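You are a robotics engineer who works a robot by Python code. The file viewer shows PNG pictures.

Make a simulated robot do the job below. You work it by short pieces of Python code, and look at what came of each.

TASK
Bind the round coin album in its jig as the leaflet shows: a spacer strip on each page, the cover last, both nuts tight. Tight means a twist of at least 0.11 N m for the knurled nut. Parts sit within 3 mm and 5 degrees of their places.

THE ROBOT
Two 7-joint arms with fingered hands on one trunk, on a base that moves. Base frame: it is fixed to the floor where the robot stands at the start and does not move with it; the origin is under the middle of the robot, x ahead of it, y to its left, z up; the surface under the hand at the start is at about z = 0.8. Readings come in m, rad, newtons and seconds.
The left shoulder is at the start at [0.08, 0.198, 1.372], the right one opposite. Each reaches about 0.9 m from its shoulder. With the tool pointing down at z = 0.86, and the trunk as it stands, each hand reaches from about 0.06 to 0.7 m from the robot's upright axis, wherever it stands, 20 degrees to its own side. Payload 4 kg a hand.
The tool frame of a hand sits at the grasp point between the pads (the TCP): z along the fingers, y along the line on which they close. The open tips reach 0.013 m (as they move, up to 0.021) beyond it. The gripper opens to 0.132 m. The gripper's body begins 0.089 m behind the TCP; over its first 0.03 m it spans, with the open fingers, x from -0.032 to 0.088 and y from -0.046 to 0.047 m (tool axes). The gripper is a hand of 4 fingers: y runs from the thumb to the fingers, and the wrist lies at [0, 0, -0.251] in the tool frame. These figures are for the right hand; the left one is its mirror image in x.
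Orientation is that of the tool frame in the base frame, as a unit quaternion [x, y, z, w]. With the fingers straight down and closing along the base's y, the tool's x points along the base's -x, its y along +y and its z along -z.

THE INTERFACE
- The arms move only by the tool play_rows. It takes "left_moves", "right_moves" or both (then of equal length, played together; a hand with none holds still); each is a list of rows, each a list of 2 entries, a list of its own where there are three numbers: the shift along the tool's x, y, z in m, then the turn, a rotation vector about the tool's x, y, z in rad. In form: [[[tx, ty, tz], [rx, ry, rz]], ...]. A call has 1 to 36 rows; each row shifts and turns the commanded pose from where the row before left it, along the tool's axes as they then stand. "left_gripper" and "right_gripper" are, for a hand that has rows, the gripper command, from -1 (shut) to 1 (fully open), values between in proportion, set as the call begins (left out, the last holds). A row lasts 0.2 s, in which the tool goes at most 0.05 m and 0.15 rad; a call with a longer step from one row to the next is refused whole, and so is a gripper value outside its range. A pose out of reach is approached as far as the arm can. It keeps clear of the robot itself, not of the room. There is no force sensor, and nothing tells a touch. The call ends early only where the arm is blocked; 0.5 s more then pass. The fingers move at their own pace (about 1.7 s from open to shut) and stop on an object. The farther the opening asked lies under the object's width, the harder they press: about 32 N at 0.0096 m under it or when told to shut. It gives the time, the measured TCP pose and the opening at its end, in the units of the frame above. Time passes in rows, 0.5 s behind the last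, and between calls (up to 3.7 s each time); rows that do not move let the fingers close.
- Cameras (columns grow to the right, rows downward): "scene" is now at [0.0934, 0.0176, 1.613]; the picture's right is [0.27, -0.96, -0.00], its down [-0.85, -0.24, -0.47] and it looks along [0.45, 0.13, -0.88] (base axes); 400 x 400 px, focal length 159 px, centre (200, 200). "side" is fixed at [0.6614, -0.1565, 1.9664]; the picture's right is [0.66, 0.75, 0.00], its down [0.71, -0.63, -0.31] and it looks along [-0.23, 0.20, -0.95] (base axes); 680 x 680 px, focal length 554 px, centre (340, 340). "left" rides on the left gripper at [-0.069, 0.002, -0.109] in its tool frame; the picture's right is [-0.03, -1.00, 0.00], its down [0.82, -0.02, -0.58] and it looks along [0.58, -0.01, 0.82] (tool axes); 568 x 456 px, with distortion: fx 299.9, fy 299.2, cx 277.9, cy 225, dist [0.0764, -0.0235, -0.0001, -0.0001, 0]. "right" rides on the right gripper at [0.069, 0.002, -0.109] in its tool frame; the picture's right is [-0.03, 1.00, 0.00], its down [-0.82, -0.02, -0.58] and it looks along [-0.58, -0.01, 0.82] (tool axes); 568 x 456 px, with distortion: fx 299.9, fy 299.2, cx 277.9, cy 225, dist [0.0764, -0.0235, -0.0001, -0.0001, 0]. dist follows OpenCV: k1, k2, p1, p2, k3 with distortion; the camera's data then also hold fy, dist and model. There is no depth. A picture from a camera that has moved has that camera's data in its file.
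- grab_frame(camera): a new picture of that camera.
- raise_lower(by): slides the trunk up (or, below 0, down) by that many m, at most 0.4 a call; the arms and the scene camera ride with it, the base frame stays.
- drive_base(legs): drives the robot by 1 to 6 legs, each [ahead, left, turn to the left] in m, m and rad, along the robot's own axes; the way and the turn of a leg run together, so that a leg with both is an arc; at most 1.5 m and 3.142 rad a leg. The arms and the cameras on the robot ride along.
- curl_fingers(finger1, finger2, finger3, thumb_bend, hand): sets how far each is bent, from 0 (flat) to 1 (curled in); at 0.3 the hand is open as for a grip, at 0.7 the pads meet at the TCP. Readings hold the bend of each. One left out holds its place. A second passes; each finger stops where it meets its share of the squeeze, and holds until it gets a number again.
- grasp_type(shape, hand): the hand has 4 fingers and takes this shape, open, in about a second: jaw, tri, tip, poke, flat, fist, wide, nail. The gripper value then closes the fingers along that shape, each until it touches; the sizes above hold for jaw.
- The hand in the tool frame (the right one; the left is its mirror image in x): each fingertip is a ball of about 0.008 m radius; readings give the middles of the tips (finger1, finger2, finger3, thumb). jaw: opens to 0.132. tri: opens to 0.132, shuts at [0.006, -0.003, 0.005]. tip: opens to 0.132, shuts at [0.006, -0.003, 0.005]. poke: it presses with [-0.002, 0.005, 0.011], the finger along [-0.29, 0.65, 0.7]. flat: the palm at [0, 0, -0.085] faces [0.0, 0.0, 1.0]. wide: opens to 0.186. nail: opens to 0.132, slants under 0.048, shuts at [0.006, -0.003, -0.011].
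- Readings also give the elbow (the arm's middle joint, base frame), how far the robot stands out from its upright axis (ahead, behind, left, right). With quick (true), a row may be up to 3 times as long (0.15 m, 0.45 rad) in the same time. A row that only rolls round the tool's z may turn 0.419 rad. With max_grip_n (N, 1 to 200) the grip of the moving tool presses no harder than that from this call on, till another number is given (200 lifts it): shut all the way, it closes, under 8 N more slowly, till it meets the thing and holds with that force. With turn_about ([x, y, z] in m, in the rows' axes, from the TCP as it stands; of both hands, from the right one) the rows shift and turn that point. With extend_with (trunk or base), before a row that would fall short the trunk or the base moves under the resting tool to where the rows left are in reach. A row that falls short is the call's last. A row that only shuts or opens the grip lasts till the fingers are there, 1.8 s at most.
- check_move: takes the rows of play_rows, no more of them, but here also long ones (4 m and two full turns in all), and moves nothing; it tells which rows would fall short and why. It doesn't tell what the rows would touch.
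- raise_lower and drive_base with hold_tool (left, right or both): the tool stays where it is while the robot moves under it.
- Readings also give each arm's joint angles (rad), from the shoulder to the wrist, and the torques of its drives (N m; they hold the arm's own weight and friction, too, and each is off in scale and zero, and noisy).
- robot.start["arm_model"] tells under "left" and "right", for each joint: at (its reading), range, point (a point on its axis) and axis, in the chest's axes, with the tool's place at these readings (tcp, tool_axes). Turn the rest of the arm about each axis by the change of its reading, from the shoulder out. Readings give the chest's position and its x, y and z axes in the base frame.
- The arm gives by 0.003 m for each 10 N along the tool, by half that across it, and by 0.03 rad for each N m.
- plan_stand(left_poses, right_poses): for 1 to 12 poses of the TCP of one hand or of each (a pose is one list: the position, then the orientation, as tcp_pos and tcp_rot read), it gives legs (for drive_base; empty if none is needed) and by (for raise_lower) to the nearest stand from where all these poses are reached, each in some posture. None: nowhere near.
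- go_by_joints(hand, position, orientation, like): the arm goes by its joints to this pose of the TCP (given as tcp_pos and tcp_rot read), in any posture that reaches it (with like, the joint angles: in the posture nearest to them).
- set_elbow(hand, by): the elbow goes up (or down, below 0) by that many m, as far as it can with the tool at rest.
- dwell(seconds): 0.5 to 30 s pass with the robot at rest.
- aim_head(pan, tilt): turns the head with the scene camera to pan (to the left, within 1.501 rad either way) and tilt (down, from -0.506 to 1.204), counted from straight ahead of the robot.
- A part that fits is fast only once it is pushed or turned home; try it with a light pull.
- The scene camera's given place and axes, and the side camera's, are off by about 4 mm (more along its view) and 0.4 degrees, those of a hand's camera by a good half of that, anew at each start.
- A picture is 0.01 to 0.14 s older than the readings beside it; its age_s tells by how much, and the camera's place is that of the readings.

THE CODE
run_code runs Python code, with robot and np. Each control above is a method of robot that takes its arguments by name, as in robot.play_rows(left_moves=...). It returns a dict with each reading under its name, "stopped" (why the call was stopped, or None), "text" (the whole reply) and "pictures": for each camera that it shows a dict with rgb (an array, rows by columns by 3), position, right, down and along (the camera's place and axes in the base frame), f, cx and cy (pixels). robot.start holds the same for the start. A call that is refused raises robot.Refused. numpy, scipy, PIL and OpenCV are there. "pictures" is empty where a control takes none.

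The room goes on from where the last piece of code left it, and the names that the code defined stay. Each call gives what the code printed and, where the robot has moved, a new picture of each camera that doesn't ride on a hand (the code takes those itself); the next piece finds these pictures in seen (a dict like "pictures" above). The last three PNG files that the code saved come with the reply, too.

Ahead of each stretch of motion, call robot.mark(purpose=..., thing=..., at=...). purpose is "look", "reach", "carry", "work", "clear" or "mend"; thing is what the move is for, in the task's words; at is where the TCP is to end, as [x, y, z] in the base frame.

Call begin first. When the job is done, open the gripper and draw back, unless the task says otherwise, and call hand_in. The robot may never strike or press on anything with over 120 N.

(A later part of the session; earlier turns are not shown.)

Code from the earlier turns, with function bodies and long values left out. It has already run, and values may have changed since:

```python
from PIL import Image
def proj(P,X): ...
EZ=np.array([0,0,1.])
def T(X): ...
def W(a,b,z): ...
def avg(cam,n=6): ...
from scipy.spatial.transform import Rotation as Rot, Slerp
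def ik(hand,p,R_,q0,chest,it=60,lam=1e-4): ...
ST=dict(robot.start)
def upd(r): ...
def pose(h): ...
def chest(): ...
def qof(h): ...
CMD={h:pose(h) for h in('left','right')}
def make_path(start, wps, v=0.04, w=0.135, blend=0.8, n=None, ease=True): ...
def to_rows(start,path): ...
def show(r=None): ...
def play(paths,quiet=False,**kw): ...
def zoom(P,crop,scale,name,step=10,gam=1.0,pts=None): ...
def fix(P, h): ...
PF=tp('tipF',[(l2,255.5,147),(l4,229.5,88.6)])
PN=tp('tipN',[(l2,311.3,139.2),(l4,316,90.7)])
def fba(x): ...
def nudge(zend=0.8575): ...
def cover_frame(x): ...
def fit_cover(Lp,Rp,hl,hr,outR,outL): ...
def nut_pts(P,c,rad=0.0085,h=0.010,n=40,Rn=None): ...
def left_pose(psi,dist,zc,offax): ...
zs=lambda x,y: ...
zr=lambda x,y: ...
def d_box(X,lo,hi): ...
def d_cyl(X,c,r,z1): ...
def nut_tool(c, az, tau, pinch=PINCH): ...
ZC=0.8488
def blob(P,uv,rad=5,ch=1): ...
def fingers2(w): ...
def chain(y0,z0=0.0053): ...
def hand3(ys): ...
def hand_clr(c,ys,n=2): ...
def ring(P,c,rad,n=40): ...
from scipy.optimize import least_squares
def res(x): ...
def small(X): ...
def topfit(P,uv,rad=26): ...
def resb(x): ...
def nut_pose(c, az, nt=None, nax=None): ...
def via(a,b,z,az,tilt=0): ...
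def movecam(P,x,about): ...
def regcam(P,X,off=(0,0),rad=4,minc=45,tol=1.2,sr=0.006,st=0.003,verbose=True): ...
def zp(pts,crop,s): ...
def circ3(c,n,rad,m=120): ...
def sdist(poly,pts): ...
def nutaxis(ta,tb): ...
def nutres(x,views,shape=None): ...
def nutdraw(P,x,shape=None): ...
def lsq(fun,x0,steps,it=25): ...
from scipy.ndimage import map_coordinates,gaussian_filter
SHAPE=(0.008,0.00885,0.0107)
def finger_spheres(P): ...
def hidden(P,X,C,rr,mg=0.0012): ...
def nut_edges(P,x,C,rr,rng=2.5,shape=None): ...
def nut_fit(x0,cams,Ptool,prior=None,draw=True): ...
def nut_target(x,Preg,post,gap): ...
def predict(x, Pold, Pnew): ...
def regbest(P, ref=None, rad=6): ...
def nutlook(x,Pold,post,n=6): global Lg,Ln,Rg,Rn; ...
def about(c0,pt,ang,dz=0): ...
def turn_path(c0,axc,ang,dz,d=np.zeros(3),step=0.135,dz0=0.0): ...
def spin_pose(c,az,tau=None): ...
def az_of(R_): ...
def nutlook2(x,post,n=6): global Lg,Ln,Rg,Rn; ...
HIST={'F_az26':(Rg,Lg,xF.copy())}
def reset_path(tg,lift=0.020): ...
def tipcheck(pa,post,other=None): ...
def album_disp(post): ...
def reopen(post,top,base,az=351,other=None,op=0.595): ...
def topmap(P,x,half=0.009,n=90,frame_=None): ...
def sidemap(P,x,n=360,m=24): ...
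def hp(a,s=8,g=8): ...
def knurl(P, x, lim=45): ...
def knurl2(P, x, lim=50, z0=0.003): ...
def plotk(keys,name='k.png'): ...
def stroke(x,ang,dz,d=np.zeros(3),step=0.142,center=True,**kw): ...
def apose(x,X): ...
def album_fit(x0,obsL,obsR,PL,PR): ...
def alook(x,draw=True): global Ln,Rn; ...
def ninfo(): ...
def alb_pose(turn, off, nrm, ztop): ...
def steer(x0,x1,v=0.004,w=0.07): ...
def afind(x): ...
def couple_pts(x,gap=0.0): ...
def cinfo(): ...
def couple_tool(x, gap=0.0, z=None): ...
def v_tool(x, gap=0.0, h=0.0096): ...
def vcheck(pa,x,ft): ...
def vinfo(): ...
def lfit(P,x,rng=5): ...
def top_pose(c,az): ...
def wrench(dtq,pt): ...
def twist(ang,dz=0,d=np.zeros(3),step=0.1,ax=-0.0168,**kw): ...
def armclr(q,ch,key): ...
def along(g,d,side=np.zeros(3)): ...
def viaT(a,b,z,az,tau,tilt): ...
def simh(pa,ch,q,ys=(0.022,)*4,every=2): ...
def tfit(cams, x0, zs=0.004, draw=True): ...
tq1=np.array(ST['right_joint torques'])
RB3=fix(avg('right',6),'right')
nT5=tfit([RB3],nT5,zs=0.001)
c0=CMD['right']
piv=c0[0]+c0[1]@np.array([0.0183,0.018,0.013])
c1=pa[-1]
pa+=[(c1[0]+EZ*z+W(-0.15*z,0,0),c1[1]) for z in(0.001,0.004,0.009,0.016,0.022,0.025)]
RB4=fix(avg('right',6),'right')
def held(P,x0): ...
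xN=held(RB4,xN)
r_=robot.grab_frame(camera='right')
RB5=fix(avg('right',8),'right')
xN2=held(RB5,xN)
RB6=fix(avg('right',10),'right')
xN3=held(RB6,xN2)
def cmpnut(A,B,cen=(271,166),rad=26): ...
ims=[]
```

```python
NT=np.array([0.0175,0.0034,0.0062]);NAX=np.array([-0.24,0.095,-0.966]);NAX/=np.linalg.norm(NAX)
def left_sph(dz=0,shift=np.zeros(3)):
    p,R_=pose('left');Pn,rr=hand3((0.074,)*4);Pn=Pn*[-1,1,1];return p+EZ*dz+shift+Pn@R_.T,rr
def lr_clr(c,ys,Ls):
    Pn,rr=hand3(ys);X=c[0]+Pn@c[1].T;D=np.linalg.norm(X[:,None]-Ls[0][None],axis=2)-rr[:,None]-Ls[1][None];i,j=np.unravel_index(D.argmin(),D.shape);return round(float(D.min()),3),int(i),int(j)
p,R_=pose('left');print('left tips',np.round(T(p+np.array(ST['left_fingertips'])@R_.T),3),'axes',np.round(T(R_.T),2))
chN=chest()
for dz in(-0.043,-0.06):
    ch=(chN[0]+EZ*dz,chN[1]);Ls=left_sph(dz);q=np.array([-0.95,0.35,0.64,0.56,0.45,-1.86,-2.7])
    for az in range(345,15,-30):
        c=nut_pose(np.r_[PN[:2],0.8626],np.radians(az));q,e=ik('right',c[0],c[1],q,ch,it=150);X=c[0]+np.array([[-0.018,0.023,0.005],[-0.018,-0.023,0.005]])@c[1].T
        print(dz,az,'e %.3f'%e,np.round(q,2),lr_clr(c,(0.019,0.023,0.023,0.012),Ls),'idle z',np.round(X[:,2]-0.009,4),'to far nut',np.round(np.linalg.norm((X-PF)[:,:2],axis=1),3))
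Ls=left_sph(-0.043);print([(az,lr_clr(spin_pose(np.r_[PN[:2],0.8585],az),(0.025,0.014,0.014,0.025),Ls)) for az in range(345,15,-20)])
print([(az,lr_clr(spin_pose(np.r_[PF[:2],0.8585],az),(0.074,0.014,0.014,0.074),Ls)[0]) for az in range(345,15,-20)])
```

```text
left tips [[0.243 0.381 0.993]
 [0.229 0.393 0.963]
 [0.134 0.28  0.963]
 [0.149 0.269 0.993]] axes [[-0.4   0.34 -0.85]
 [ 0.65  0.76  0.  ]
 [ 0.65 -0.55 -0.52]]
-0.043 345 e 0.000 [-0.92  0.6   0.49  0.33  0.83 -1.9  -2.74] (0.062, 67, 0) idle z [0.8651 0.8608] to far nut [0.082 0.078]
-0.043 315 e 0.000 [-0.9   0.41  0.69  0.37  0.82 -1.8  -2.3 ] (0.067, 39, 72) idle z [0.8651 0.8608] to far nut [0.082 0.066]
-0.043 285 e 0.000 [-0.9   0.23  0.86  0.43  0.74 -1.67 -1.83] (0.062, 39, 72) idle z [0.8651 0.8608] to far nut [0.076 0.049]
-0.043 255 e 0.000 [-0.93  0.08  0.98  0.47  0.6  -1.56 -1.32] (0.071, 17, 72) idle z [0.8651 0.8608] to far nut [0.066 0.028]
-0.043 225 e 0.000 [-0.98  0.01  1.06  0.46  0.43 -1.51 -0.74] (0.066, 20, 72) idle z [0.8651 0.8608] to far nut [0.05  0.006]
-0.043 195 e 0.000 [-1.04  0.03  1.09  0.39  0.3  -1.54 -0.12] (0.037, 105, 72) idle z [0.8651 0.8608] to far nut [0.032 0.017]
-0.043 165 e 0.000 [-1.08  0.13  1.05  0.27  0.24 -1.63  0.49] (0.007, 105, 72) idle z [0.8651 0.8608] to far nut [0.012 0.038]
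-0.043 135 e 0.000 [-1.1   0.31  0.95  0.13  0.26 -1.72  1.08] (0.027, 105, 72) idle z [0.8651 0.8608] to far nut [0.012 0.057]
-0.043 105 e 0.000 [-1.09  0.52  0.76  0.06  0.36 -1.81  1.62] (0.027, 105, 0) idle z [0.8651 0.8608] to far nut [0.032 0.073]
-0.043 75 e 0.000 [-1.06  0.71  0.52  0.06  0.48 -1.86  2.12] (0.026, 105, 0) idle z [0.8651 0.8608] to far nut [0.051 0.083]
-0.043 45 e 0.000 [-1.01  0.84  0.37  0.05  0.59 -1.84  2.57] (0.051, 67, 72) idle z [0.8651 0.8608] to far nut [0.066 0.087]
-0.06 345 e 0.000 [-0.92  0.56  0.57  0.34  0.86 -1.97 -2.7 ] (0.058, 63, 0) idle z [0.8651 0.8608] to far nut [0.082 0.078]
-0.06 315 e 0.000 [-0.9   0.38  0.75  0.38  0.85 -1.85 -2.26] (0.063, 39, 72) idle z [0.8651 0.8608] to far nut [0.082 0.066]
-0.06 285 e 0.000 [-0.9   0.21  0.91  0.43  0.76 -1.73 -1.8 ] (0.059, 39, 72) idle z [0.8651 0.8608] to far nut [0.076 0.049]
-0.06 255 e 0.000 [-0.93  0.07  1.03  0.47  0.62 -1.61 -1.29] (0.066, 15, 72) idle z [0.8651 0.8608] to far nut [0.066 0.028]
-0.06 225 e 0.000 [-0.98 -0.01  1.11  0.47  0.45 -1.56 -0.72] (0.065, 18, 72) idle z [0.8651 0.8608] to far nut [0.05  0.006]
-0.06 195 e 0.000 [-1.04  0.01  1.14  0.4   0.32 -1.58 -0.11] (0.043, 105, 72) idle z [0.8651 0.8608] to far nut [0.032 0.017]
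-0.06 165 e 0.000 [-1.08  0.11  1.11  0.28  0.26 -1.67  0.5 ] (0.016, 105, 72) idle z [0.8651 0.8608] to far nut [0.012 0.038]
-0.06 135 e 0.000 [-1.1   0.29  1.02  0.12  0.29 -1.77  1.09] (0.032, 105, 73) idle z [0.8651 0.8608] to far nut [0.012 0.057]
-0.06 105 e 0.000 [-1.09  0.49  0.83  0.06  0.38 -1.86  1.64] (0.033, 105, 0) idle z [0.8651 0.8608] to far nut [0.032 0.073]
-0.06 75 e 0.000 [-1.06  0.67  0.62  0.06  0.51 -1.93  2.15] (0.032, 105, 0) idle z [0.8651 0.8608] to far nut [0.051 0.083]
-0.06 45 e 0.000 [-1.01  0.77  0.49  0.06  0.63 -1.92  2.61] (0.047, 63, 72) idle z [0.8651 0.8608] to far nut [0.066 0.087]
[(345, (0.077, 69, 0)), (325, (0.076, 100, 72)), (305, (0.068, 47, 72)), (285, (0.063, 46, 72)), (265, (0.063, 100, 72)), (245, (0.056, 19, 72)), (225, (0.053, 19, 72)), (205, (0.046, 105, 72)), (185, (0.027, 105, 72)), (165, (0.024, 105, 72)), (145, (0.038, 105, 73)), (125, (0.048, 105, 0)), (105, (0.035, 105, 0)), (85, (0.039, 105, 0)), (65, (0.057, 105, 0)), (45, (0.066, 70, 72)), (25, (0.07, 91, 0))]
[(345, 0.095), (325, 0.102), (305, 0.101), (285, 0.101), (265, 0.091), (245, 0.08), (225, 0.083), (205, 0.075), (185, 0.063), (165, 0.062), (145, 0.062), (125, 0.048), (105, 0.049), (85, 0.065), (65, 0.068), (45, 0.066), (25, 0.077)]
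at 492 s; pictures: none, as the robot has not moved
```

```python
DZ=-0.055
hv=nut_pose(np.r_[PN[:2],0.877-DZ]-W(0.001,0.002,0.001),np.radians(345));c0=CMD['right']
wps=[along(c0,0.045,W(0,-0.008,0))+(0.022,),viaT(0.60,-0.325,0.93,199,14,3),viaT(0.505,-0.325,1.02,210,9,12),viaT(0.47,-0.13,1.04,255,6,15),viaT(0.385,0.10,1.0,305,8,8),(hv[0]+EZ*0.012,hv[1],0.035),(hv[0],hv[1],0.012)]
pa=make_path(c0,wps,v=0.04,w=0.13,blend=0.9);simh(pa,chest(),qof('right'),ys=(0.019,0.023,0.023,0.012),every=3)
cl=CMD['left'];pL=make_path(cl,[(cl[0]+W(-0.017,0.018,0),cl[1])],n=len(pa),blend=0.2)
r=robot.check_move(right_moves=to_rows(c0,pa),left_moves=to_rows(cl,pL));print(len(pa),r['text'][:300])
Ls=left_sph(DZ,W(-0.017,0.018,0));print([(az,lr_clr(nut_pose(np.r_[PN[:2],0.8626],np.radians(az)),(0.019,0.06,0.06,0.012),Ls)[0]) for az in range(345,15,-20)])
```

```text
0 [ 0.653 -0.281  0.847] 197 ((0.0149, 'wall', 55), {'circ': 0.066, 'alb': 0.043}) e 0.000 dq 0.02 [ 0.38  0.54  0.41  0.32  0.6  -1.28 -1.79]
3 [ 0.634 -0.303  0.903] 198 ((0.0342, 'alb', 101), {'circ': 0.065, 'alb': 0.081}) e 0.000 dq 0.17 [ 0.41  0.24  0.79  0.45  0.64 -1.51 -1.69]
6 [ 0.564 -0.318  0.988] 206 ((0.0335, 'alb', 31), {'circ': 0.088, 'alb': 0.171}) e 0.000 dq 0.18 [ 0.43 -0.28  1.27  0.79  0.68 -1.79 -1.67]
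9 [ 0.508 -0.27   1.035] 222 ((0.0564, 'alb', 48), {'circ': 0.123, 'alb': 0.23}) e 0.000 dq 0.07 [ 0.35 -0.63  1.48  1.06  0.74 -1.93 -1.78]
12 [ 0.485 -0.17   1.044] 245 ((0.0693, 'alb', 48), {'circ': 0.132, 'alb': 0.243}) e 0.000 dq 0.08 [ 0.11 -0.71  1.51  1.14  0.76 -1.98 -1.9 ]
15 [ 0.454 -0.071  1.041] 267 ((0.0509, 'circ', 17), {'circ': 0.134, 'alb': 0.253}) e 0.000 dq 0.08 [-0.15 -0.68  1.5   1.12  0.78 -2.03 -2.  ]
18 [0.411 0.028 1.024] 288 ((0.0751, 'circ', 105), {'circ': 0.126, 'alb': 0.254}) e 0.000 dq 0.08 [-0.39 -0.54  1.44  0.99  0.81 -2.05 -2.12]
21 [0.365 0.122 1.004] 309 ((0.1396, 'circ', 105), {'circ': 0.132, 'alb': 0.255}) e 0.000 dq 0.10 [-0.61 -0.27  1.31  0.78  0.85 -2.07 -2.27]
24 [0.304 0.195 0.977] 328 ((0.18, 'alb', 105), {'circ': 0.154, 'alb': 0.261}) e 0.000 dq 0.13 [-0.78  0.07  1.09  0.54  0.91 -2.1  -2.43]
27 [0.254 0.252 0.949] 344 ((0.1984, 'alb', 105), {'circ': 0.179, 'alb': 0.278}) e 0.000 dq 0.12 [-0.91  0.48  0.7   0.34  0.89 -2.02 -2.65]
29 [0.25  0.256 0.941] 345 ((0.1979, 'alb', 105), {'circ': 0.181, 'alb': 0.277}) e 0.000 dq 0.01 [-0.92  0.53  0.63  0.33  0.88 -1.99 -2.68]
min hand (0.0149, 'wall', 55) arm 0.065 0.043
30 every row is in reach
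left fingertips at the last pose, as now bent (base frame): [[-0.059, 0.454, 0.994], [-0.078, 0.455, 0.963], [-0.086, 0.307, 0.963], [-0.068, 0.306, 0.994]]
right fingertips at the last pose, as now bent (base frame): [[0.069, 0.345, 0.931], [0.039, 0.328, 0.942], [0.021, 0.37,
[(345, 0.07), (325, 0.084), (305, 0.075), (285, 0.067), (265, 0.07), (245, 0.081), (225, 0.081), (205, 0.078), (185, 0.051), (165, 0.033), (145, 0.032), (125, 0.05), (105, 0.046), (85, 0.046), (65, 0.055), (45, 0.056), (25, 0.071)]
at 492 s; pictures: scene, side
```

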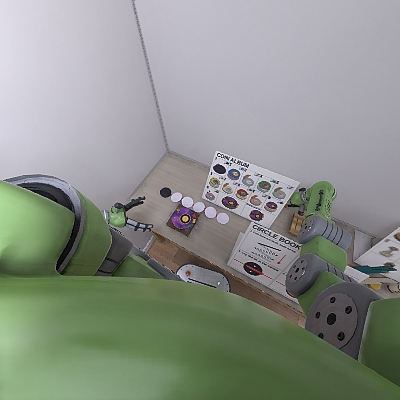

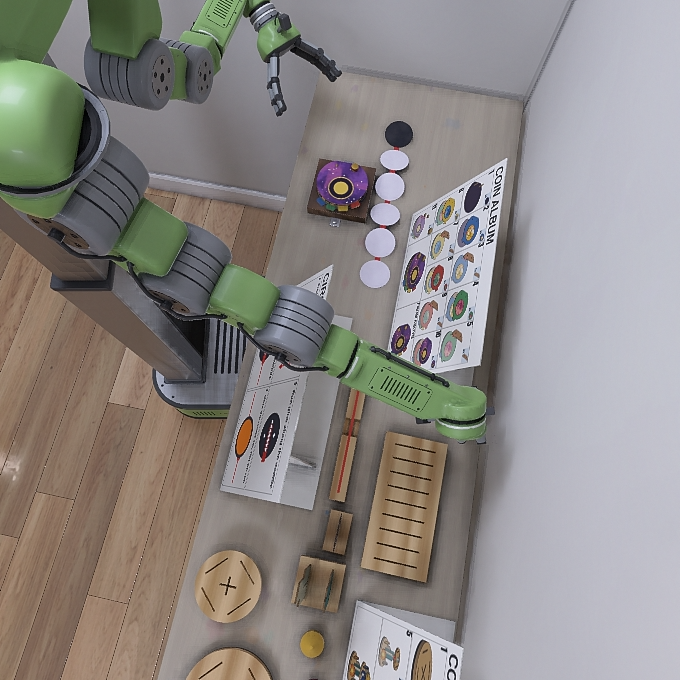

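```python
robot.mark(purpose='carry',thing='second knurled nut',at=[float(v) for v in hv[0]+EZ*DZ])
r=play({'right':pa,'left':pL});assert not r['stopped'];print(ST['right_fingertips'],ST['right_grip_width'])
assert 0.011<ST['right_grip_width']<0.018 and abs(chest()[0][2]-chN[0][2])<0.006
r=upd(robot.raise_lower(by=DZ));print(r['stopped'])
for h in CMD: CMD[h]=(CMD[h][0]+EZ*DZ,CMD[h][1])
show()
robot.grab_frame(camera='right');robot.grab_frame(camera='left')
Rn=fix(avg('right',6),'right');Ln=fix(avg('left',6),'left');Rg=regbest(Rn,rad=6);Lg=regbest(Ln,rad=3)
xN=nut_fit(predict(xN3,RB6,Rg),[Rg,Lg],Rg)
print('bottom - post mm',np.round(1000*T(xN[:3]-nutaxis(*xN[3:5])*SHAPE[2]-PN),2),ST['right_fingertips'])
Image.fromarray(np.hstack([Rn['rgb'],Ln['rgb']])).save('r.png')
```

```text
left tab [0.1672 0.3508 0.9817] err mm [ 0.8 -0.1  1.1] mrad [-2. -5. -3.] w 0.1323 q [ 1.34 -0.63  1.35  0.75  2.68  2.88  1.33] clr (0.042, 'wallL', 31)
right tab [0.253  0.2566 0.9409] err mm [2.7 0.8 0. ] mrad [5. 2. 1.] w 0.0145 q [-0.92  0.51  0.63  0.38  0.9  -2.03 -2.66] clr (0.176, 'circ', 24)
t 498.7 chest [-0.0421 -0.0579  1.4215]
[[0.0179, 0.0191, 0.0083], [-0.0176, 0.0233, 0.0053], [-0.0176, -0.0223, 0.0051], [0.0174, -0.0118, 0.0049]] 0.0145
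None
left tab [0.1661 0.3498 0.9278] err mm [-0.3 -1.1  2.2] mrad [-1. -3. -2.] w 0.1323 q [ 1.34 -0.64  1.35  0.74  2.7   2.86  1.34] clr (0.041, 'wallL', 31)
right tab [0.2527 0.2562 0.8875] err mm [2.4 0.4 1.6] mrad [5. 4. 4.] w 0.0145 q [-0.92  0.51  0.62  0.4   0.9  -2.04 -2.65] clr (0.13, 'table', 4)
t 499.9 chest [-0.0409 -0.0571  1.3685]
reg [2, 3, 4, 5, 6, 13, 14, 15, 16, 17] mrad [-1.3 -1.8 15.1] mm [-2.7 -0.6  0.2] err [0.3 0.1 0.7 0.1 0.2 0.7 0.5 0.3 0.3 0.3]
reg [0, 1, 3, 4, 5, 6, 9, 10] mrad [ 1.9 -1.4 15.2] mm [0.  0.7 0.5] err [0.  0.2 0.1 0.2 0.1 0.1 0.1 0.2]
top [0.2645 0.2478 0.8785] tilt [-3.2 -0.3] n [(30, 18), (30, 15)] rms 0.23 in tool [0.0182 0.0034 0.0051] [-0.287  0.108 -0.952]
bottom - post mm [-0.22 -2.14 11.82] [[0.0179, 0.0191, 0.0083], [-0.0176, 0.0233, 0.0053], [-0.0176, -0.0223, 0.0051], [0.0174, -0.0118, 0.0049]]
at 500 s; pictures: scene, side, t.png, z.png, r.png
```

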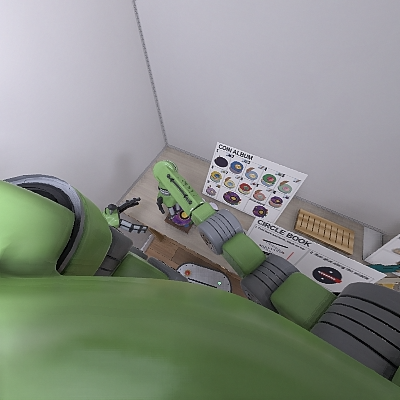

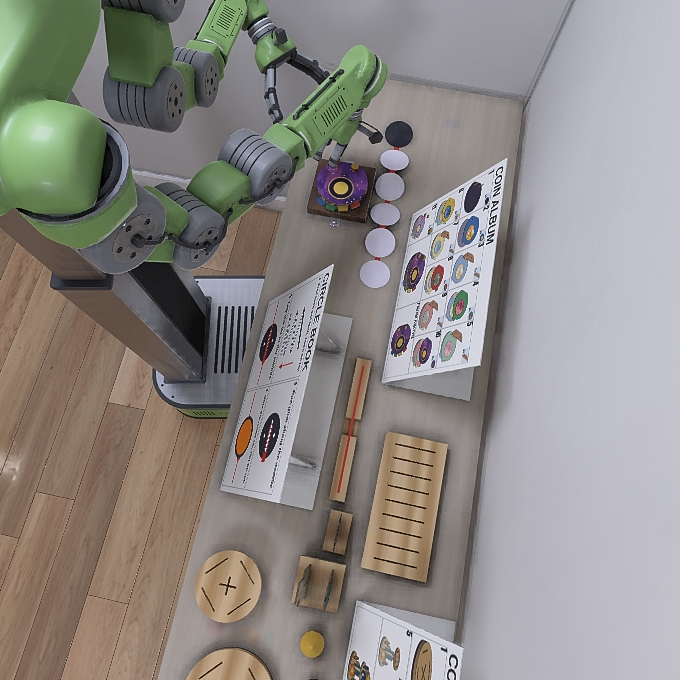

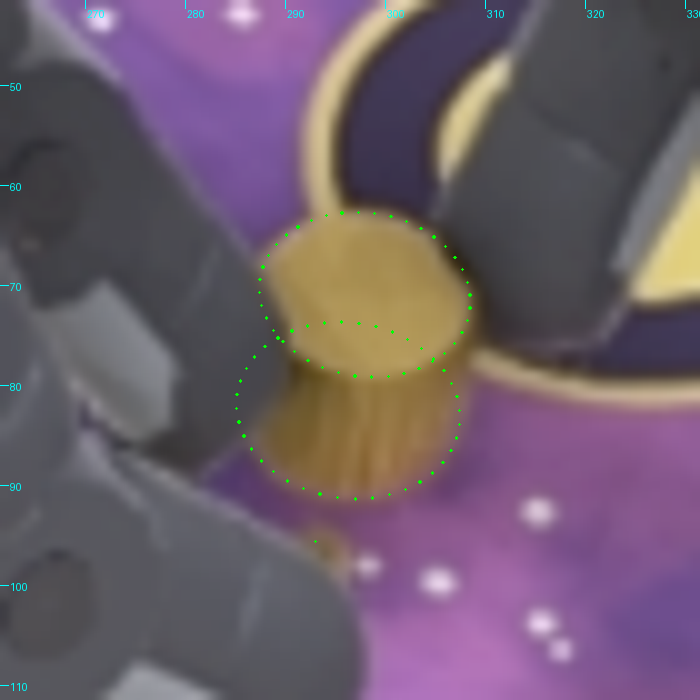

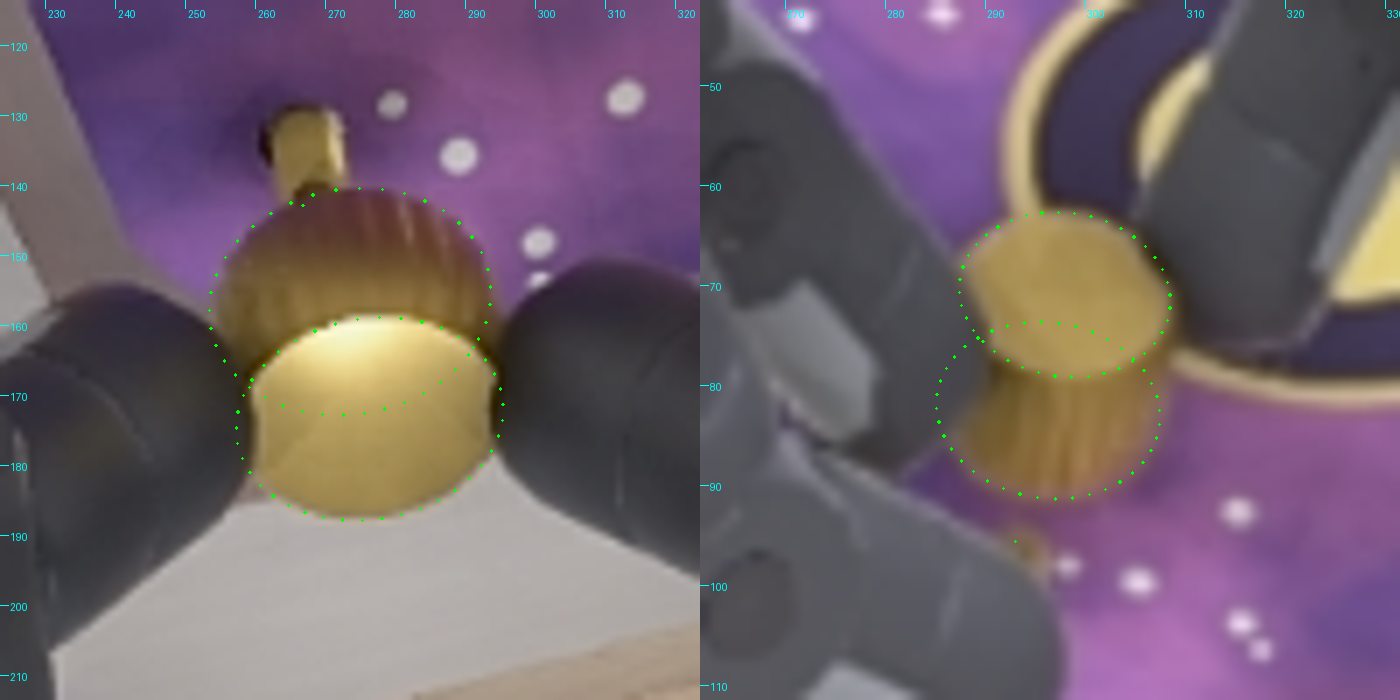

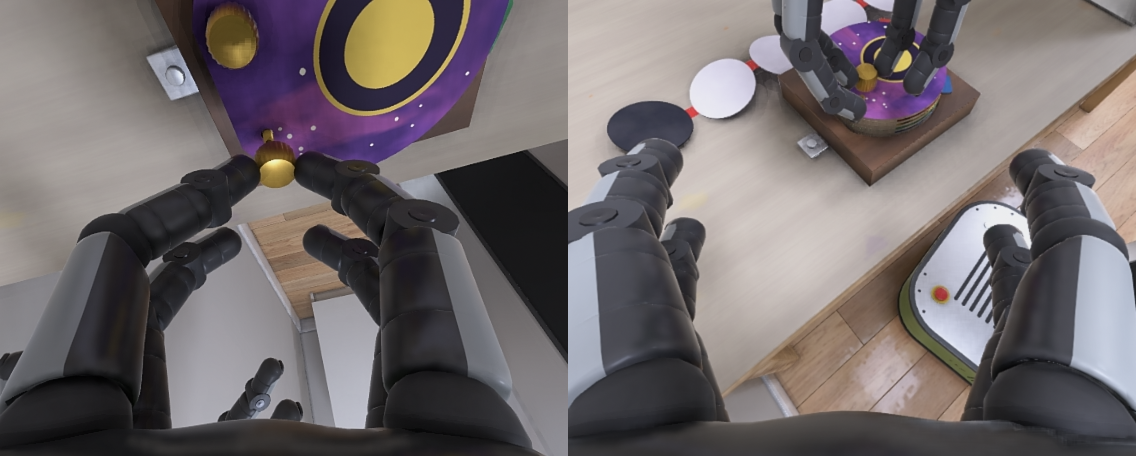

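```python
def postview(cams,pn,name='p.png',w=14,s=14):
    ims=[]
    for P in cams:
        u0,v0=proj(P,pn-EZ*0.003).astype(int);pts=np.vstack([proj(P,pn),ring(P,pn-EZ*0.0018,0.0022,16),ring(P,np.r_[pn[:2],ZC],0.0022,16)])
        zoom(P,(u0-w,v0-w,u0+w,v0+w),s,'/tmp/t.png',step=5,gam=0.75,pts=pts);ims.append(np.array(Image.open('/tmp/t.png').convert('RGB')))
    rows=[np.hstack(ims[i:i+3]) for i in range(0,len(ims),3)];Image.fromarray(np.vstack(rows)).save(name)
cams=[HIST['F_t0'][0],HIST['F_t6'][0],Rg,HIST['F_t0'][1],HIST['F_t6'][1],Lg]
postview(cams,PN,w=16,s=14)
```

```text
at 500 s; pictures: t.png, p.png
```

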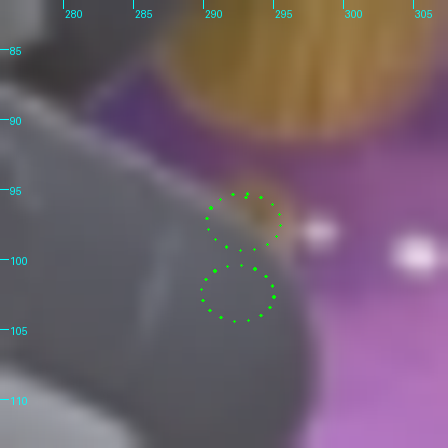

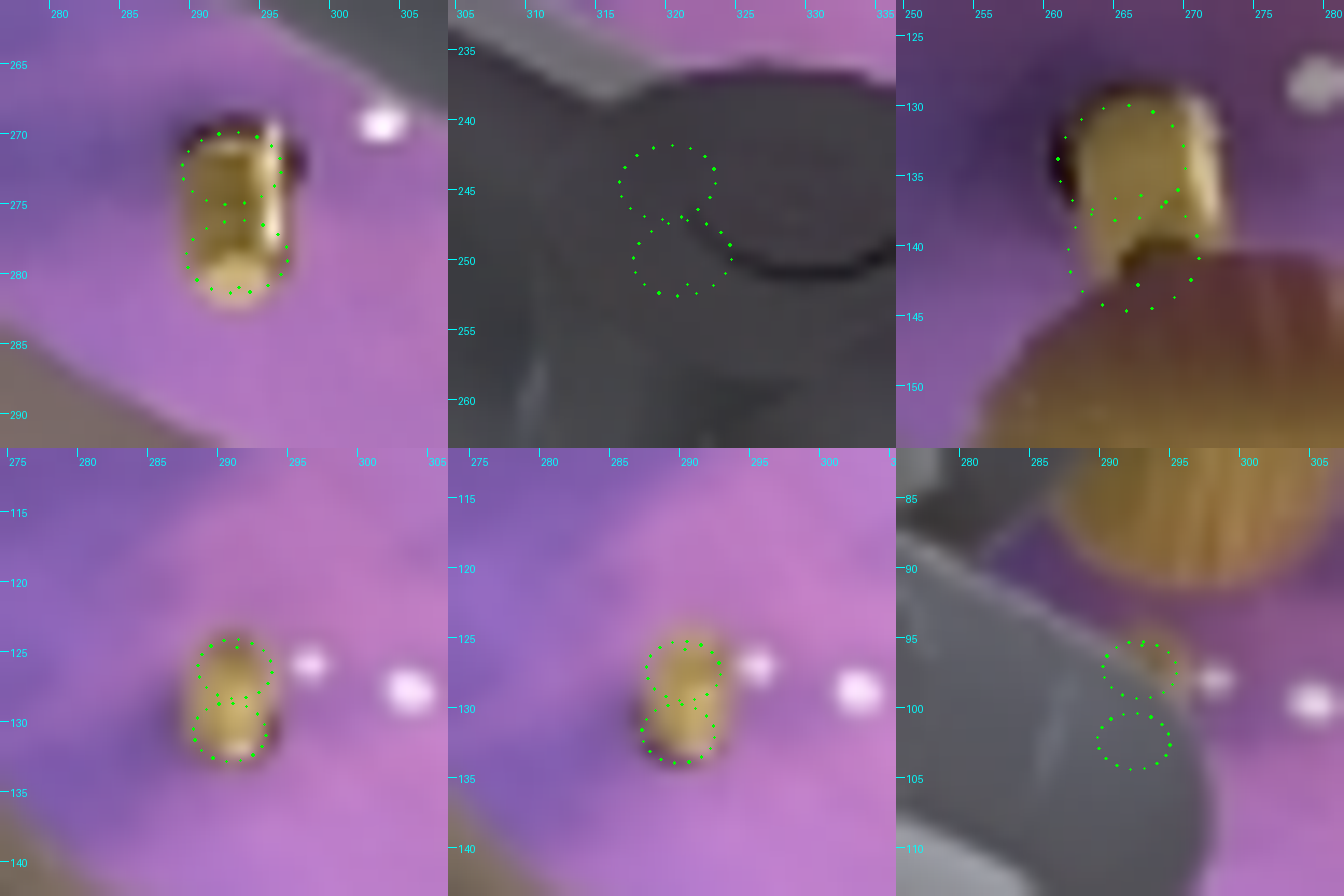

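```python
PN0=PN.copy();PN=PN0+W(-0.0001,-0.0007,0)
robot.mark(purpose='carry',thing='second knurled nut',at=[float(v) for v in CMD['right'][0]-EZ*0.016])
for i in range(2):
    r=upd(robot.curl_fingers(finger2=0.36,finger3=0.36,hand='right'));print(ST['right_bend'],ST['right_fingertips'],ST['right_grip_width'])
xN=nutlook(xN,Rg,PN);postview([Rg,Lg,Lg],PN,w=16,s=14)
```

```text
[0.64, 0.46, 0.46, 0.68] [[0.0185, 0.0168, 0.0086], [-0.0175, 0.0457, 0.0076], [-0.0185, -0.0461, 0.0089], [0.0177, -0.0123, 0.0062]] 0.0139
[0.64, 0.36, 0.37, 0.67] [[0.0184, 0.0156, 0.0084], [-0.0176, 0.0637, 0.0056], [-0.0193, -0.0631, 0.0057], [0.0177, -0.0132, 0.0053]] 0.014
reg [2, 3, 4, 5, 6, 13, 14, 15, 16, 17] mrad [-0.9 -0.3 14.2] mm [-2.6 -0.6  0.2] err [0.3 0.1 0.3 0.  0.2 0.6 0.5 0.3 0.4 0.3]
reg [0, 1, 3, 4, 5, 6, 9, 10, 13, 15, 16, 17] mrad [-0.6  0.1 11.3] mm [-0.3 -0.6 -1.1] err [0.3 0.1 0.1 0.2 0.3 0.3 0.2 0.6 0.1 0.1 0.1 0.2]
top [0.2651 0.25   0.8778] tilt [-3.6  1.8] n [(25, 19), (24, 15)] rms 0.23 in tool [0.0182 0.0012 0.0053] [-0.303  0.073 -0.95 ]
bottom - post mm [ 0.58  0.41 11.17] | tips [[0.0184, 0.0156, 0.0084], [-0.0176, 0.0637, 0.0056], [-0.0193, -0.0631, 0.0057], [0.0177, -0.0132, 0.0053]] w 0.014 tq [1.06, 16.03, 12.29, 6.93, 0.26, -0.1, -0.03]
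at 502 s; pictures: scene, side, z.png, t.png, p.png
```

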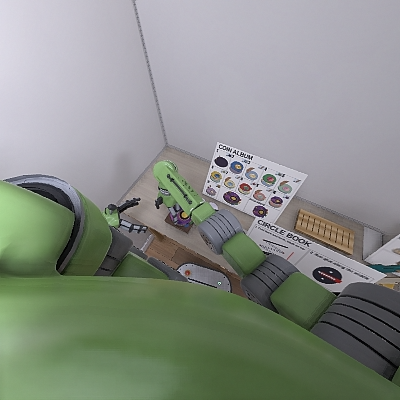

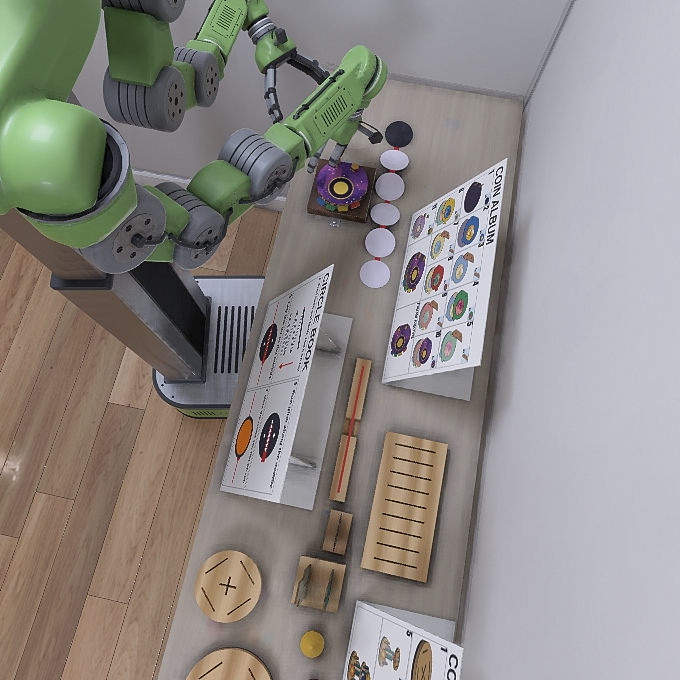

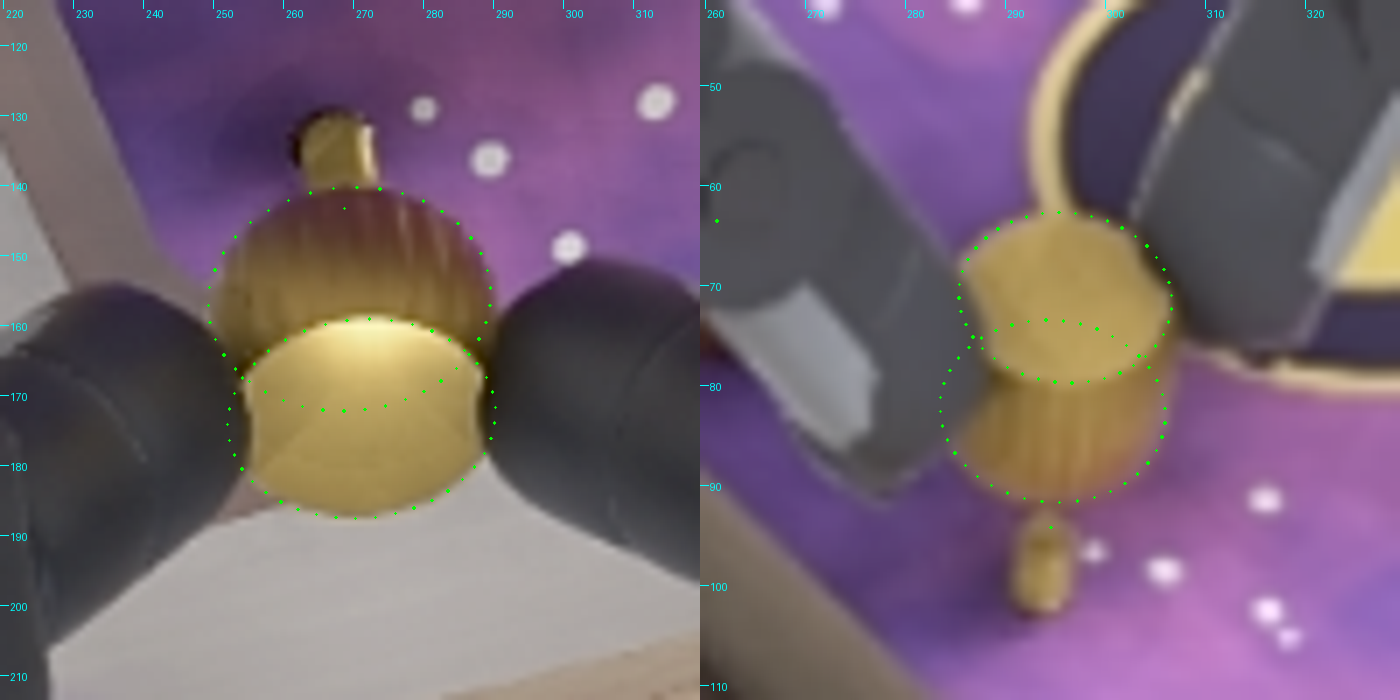

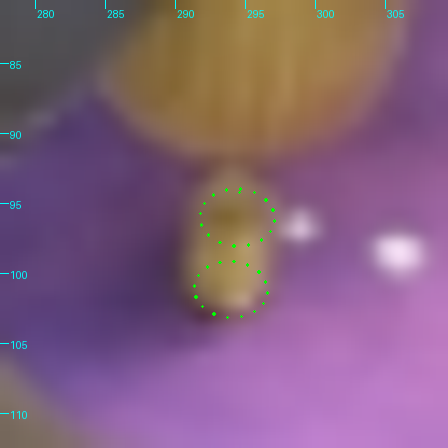

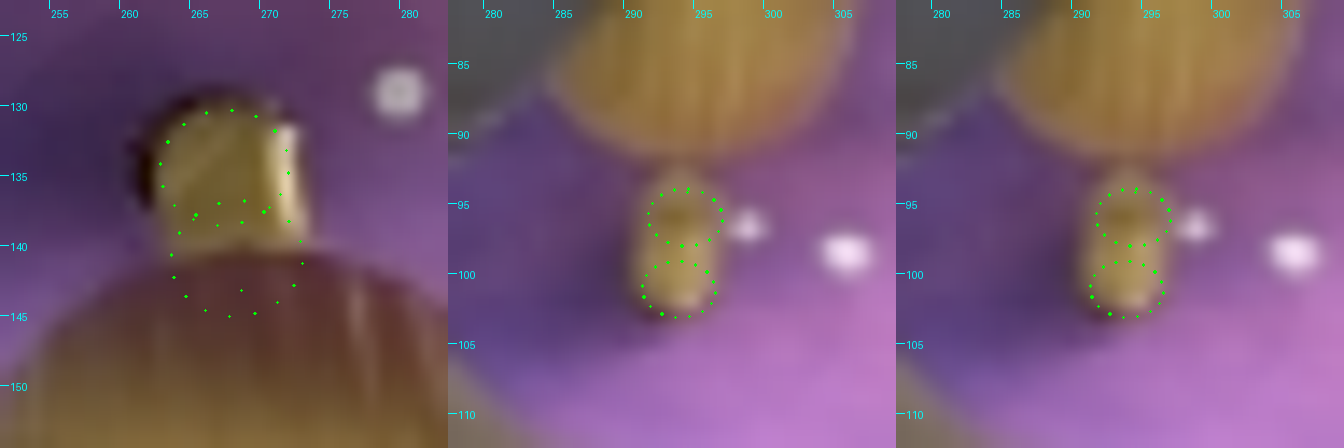

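```python
tg=nut_target(xN,Rg,PN,0.0015);c0=CMD['right']
pa=make_path(c0,[(tg[0]+EZ*0.002,tg[1],0.004),(tg[0],tg[1],0.002)],w=0.03,blend=0.5);print(len(pa),np.round(1000*T(tg[0]-c0[0]),1))
assert robot.check_move(right_moves=to_rows(c0,pa))['text'].startswith('every')
r=play({'right':pa});robot.grab_frame(camera='right');robot.grab_frame(camera='left')
xN=nutlook(xN,Rg,PN)
```

```text
5 [ 0.7 -1.1 -8.5]
left tab [0.1675 0.3515 0.9253] err mm [ 1.1  0.6 -0.3] mrad [-2. -3. -3.] w 0.1323 q [ 1.34 -0.63  1.35  0.74  2.7   2.86  1.34] clr (0.041, 'wallL', 31)
right tab [0.2544 0.2557 0.8772] err mm [ 3.4  0.9 -0.1] mrad [8. 7. 0.] w 0.014 q [-0.88  0.53  0.56  0.39  0.94 -2.   -2.72] clr (0.117, 'table', 4)
t 503.4 chest [-0.0408 -0.0567  1.3685]
reg [2, 3, 5, 13, 14, 15, 16, 17] mrad [-2.3 -2.2 13.7] mm [-2.6 -0.6  2.2] err [0.3 0.1 0.1 0.4 0.5 0.1 0.1 0.4]
reg [0, 1, 2, 3, 4, 5, 9, 10, 13, 15, 16, 17] mrad [ 1.1 -0.6 13.3] mm [-0.2 -0.6 -1.1] err [0.2 0.1 0.4 0.1 0.1 0.2 0.1 0.2 0.2 0.  0.1 0.2]
top [0.2656 0.2494 0.8667] tilt [0.6 0.7] n [(24, 20), (26, 16)] rms 0.33 in tool [0.0182 0.0018 0.0052] [-0.293  0.06  -0.954]
bottom - post mm [ 0.31 -0.06  0.  ] | tips [[0.0184, 0.0156, 0.0084], [-0.0176, 0.0637, 0.0056], [-0.0193, -0.0631, 0.0057], [0.0177, -0.0132, 0.0053]] w 0.014 tq [0.96, 16.27, 12.25, 6.75, 0.31, -0.03, -0.02]
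at 503 s; pictures: scene, side, t.png, z.png
```

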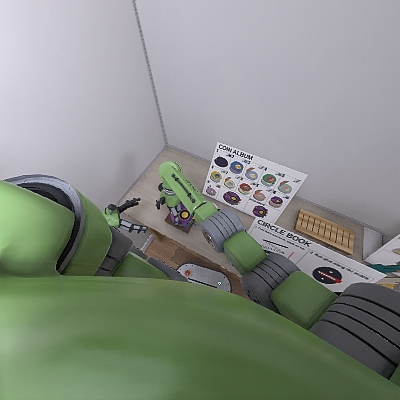

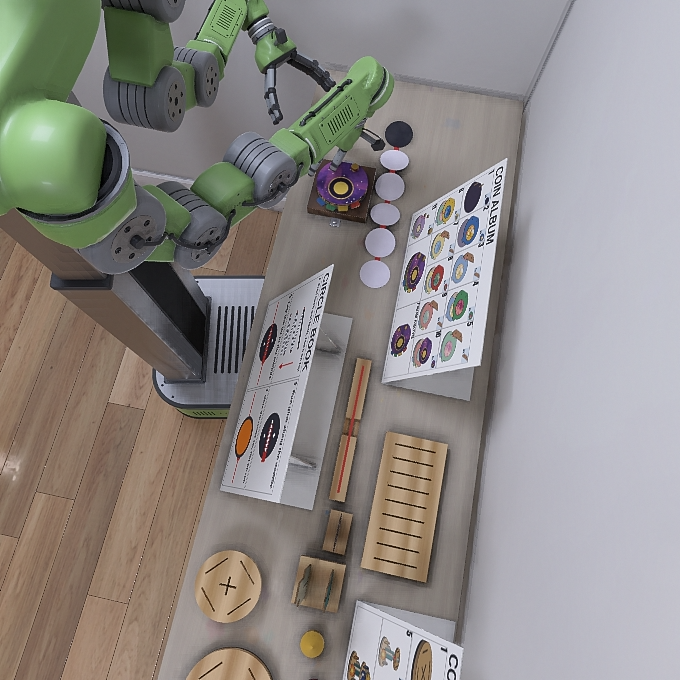

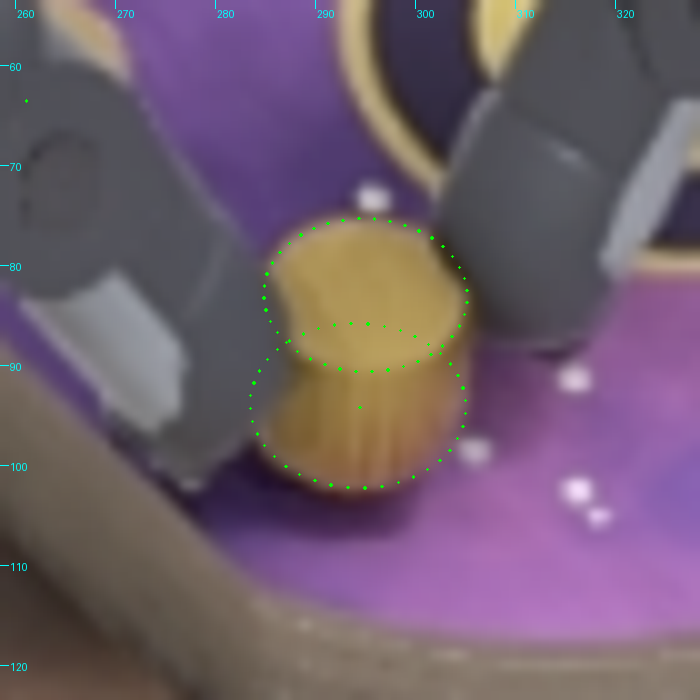

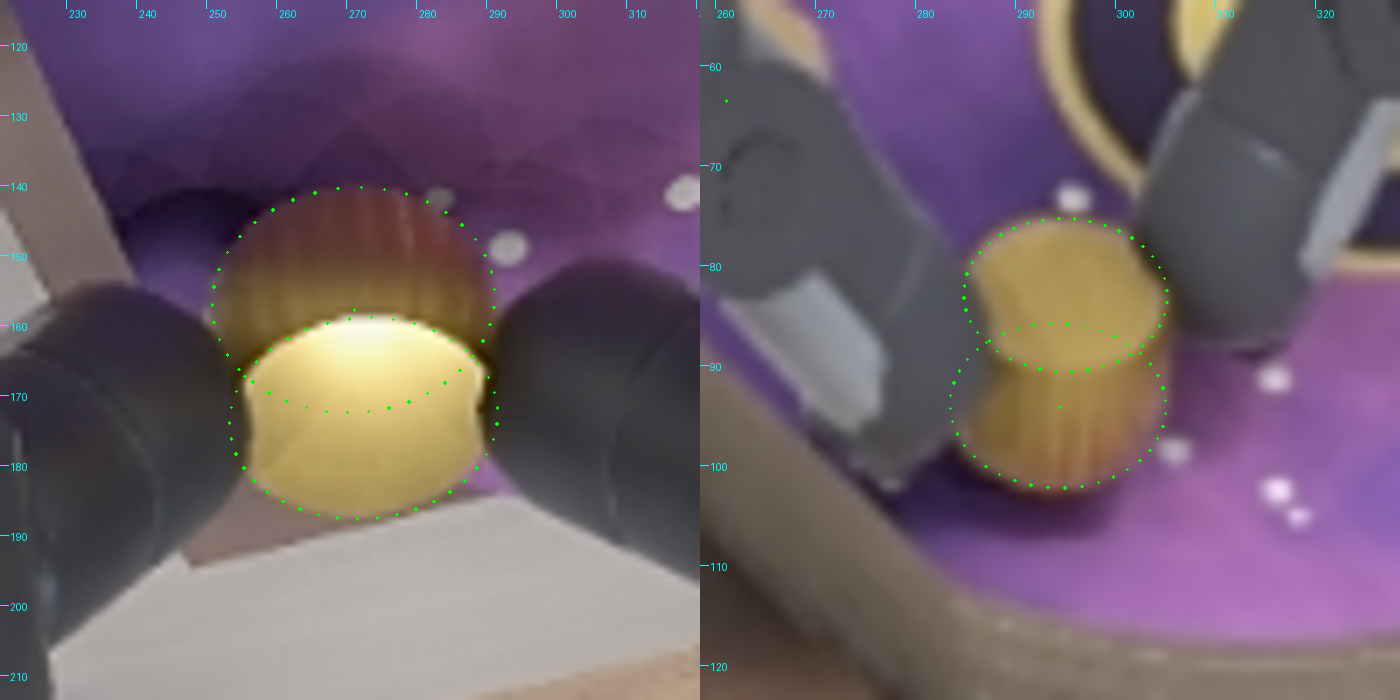

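```python
c0=CMD['right'];d=W(-0.0003,0,-0.0052)
pa=[(c0[0]+d*s,c0[1]) for s in(0.2,0.5,0.8,1.0)]
robot.mark(purpose='carry',thing='second knurled nut',at=[float(v) for v in pa[-1][0]])
r=play({'right':pa});robot.grab_frame(camera='right');robot.grab_frame(camera='left')
xN=nutlook(xN,Rg,PN)
```

```text
left tab [0.1675 0.3514 0.9254] err mm [ 1.1  0.4 -0.2] mrad [-4. -3. -2.] w 0.1323 q [ 1.34 -0.63  1.35  0.74  2.7   2.86  1.34] clr (0.041, 'wallL', 31)
right tab [0.2531 0.2544 0.8713] err mm [ 2.4 -0.4 -0.8] mrad [6. 7. 1.] w 0.014 q [-0.89  0.54  0.55  0.39  0.93 -1.98 -2.73] clr (0.112, 'table', 4)
t 504.7 chest [-0.0407 -0.0569  1.3685]
reg [2, 3, 13, 14, 15, 16, 17] mrad [-2.7 -5.1 10.8] mm [-3.1 -0.1  1.5] err [0.3 0.1 0.6 0.4 0.1 0.3 0.2]
reg [0, 1, 2, 4, 9, 10, 13, 15, 16, 17] mrad [0.  1.1 8.9] mm [-0.3 -0.3 -0.9] err [0.1 0.1 0.3 0.1 0.1 0.3 0.2 0.  0.  0.1]
top [0.2656 0.2492 0.8625] tilt [-0.3 -0. ] n [(26, 20), (27, 11)] rms 0.22 in tool [0.0184 0.002  0.0047] [-0.302  0.078 -0.95 ]
bottom - post mm [ 0.46 -0.06 -4.25] | tips [[0.0184, 0.0156, 0.0084], [-0.0176, 0.0637, 0.0056], [-0.0193, -0.0631, 0.0057], [0.0177, -0.0132, 0.0053]] w 0.014 tq [0.87, 15.11, 12.16, 6.66, 0.35, 0.07, 0.0]
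at 505 s; pictures: scene, side, t.png, z.png
```

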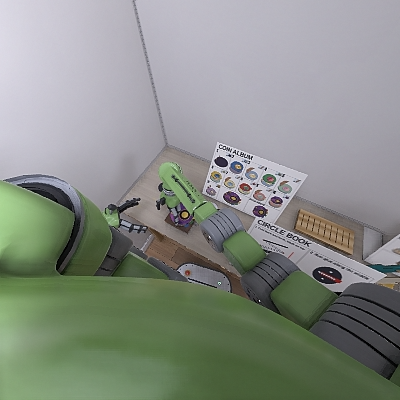

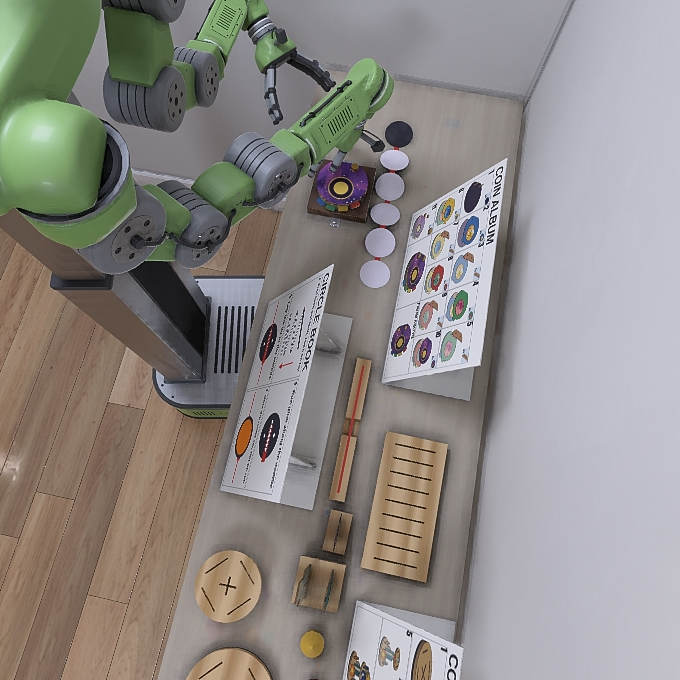

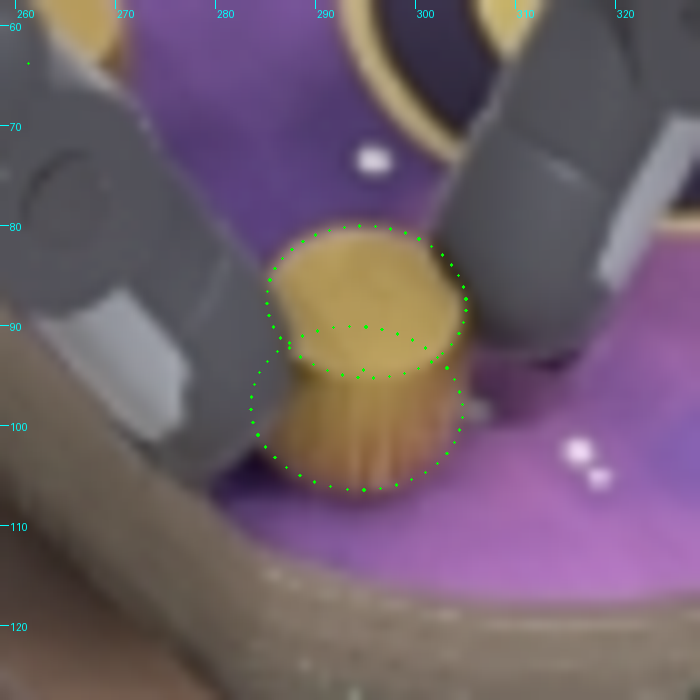

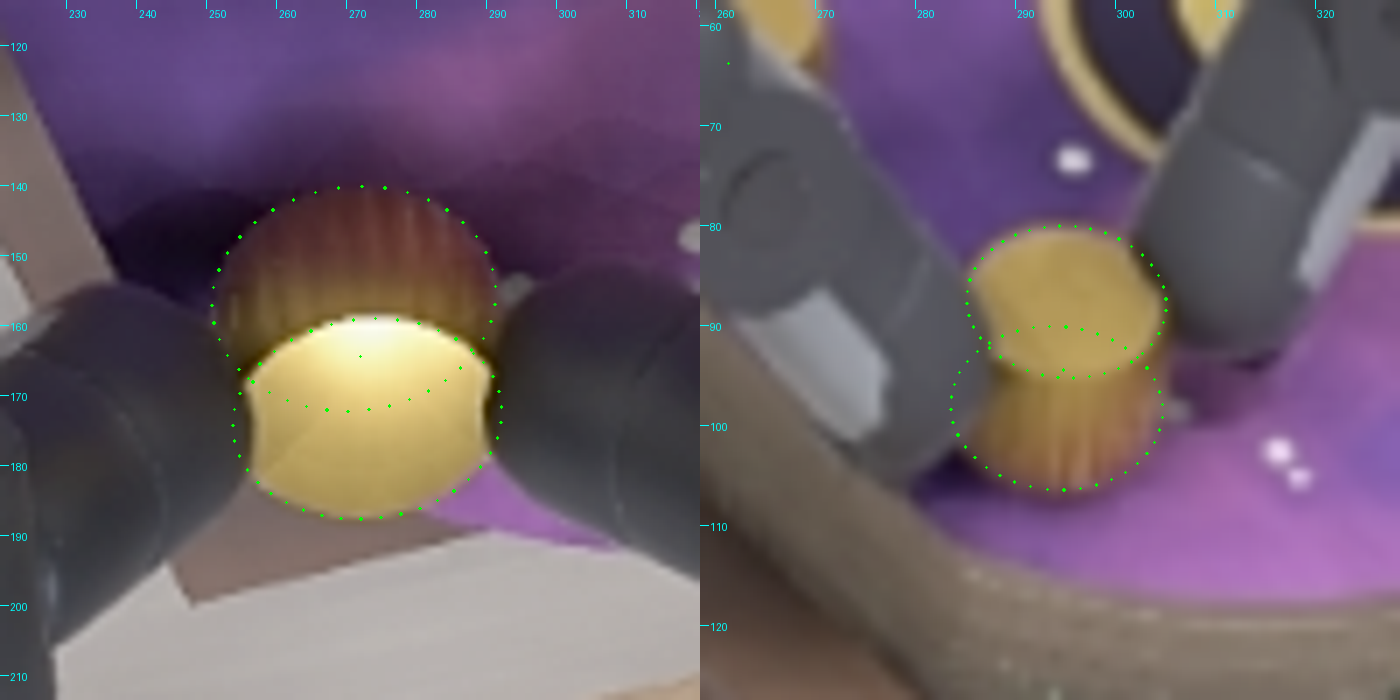

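```python
HIST['N_0']=(Rg,Lg,xN.copy());TURN=0
a0=az_of(CMD['right'][1]);print(a0)
r=stroke(xN,150,-0.0010,d=W(0,-0.001,0),center=False);TURN+=150
def nlook(x,key=None):
    x=nutlook2(np.r_[PN[:2],x[2],0,0],PN);lfit(Ln,np.zeros(6))
    if key: HIST[key]=(Rg,Lg,x.copy())
    return x
xN=nlook(xN,'N_1a')
```

```text
345.24603801206746
left tab [0.1671 0.3513 0.9256] err mm [0.7 0.4 0. ] mrad [ 2. -5. -1.] w 0.1323 q [ 1.34 -0.63  1.35  0.74  2.7   2.86  1.34] clr (0.041, 'wallL', 31)
right tab [0.2844 0.2489 0.8718] err mm [ 2.6 -0.4  0.7] mrad [ -3. -14.   6.] w 0.0142 q [-1.06 -0.02  1.05  0.55  0.24 -1.59 -0.07] clr (0.112, 'table', 4)
t 509.2 chest [-0.0433 -0.0575  1.3689]
reg [11] mrad [ 0.2  0.5 -0.6] mm [-3.4 -2.6 -5.3] err [0.]
reg [3, 13, 14, 15, 16, 17] mrad [-1.8 -0.6 71.9] mm [ 0.8 -0.2 -1.9] err [0.3 0.2 0.1 0.2 0.1 0. ]
top [0.2648 0.2481 0.8624] tilt [ -2.8 -14.6] n [(9, 5), (6, 5)] rms 0.37 in tool [ 0.0153  0.0046 -0.0008] [-0.205 -0.141 -0.968]
bottom - post mm [ 0.15  1.47 -3.91] | tips [[0.0183, 0.0174, 0.0075], [-0.0176, 0.0637, 0.0056], [-0.0193, -0.0631, 0.0057], [0.0197, -0.0129, 0.0048]] w 0.0142 tq [1.52, 11.2, 11.59, 6.42, -0.53, -0.39, 0.0]
nut top - pinch (table mm) [-33.57  -4.76  -4.49] az 194.9
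4 max 0.05 turn -4.35 normal [ 7.7 19.8] centre [ 1.65 -3.31 -2.15]
at 509 s; pictures: scene, side, t.png, z.png
```

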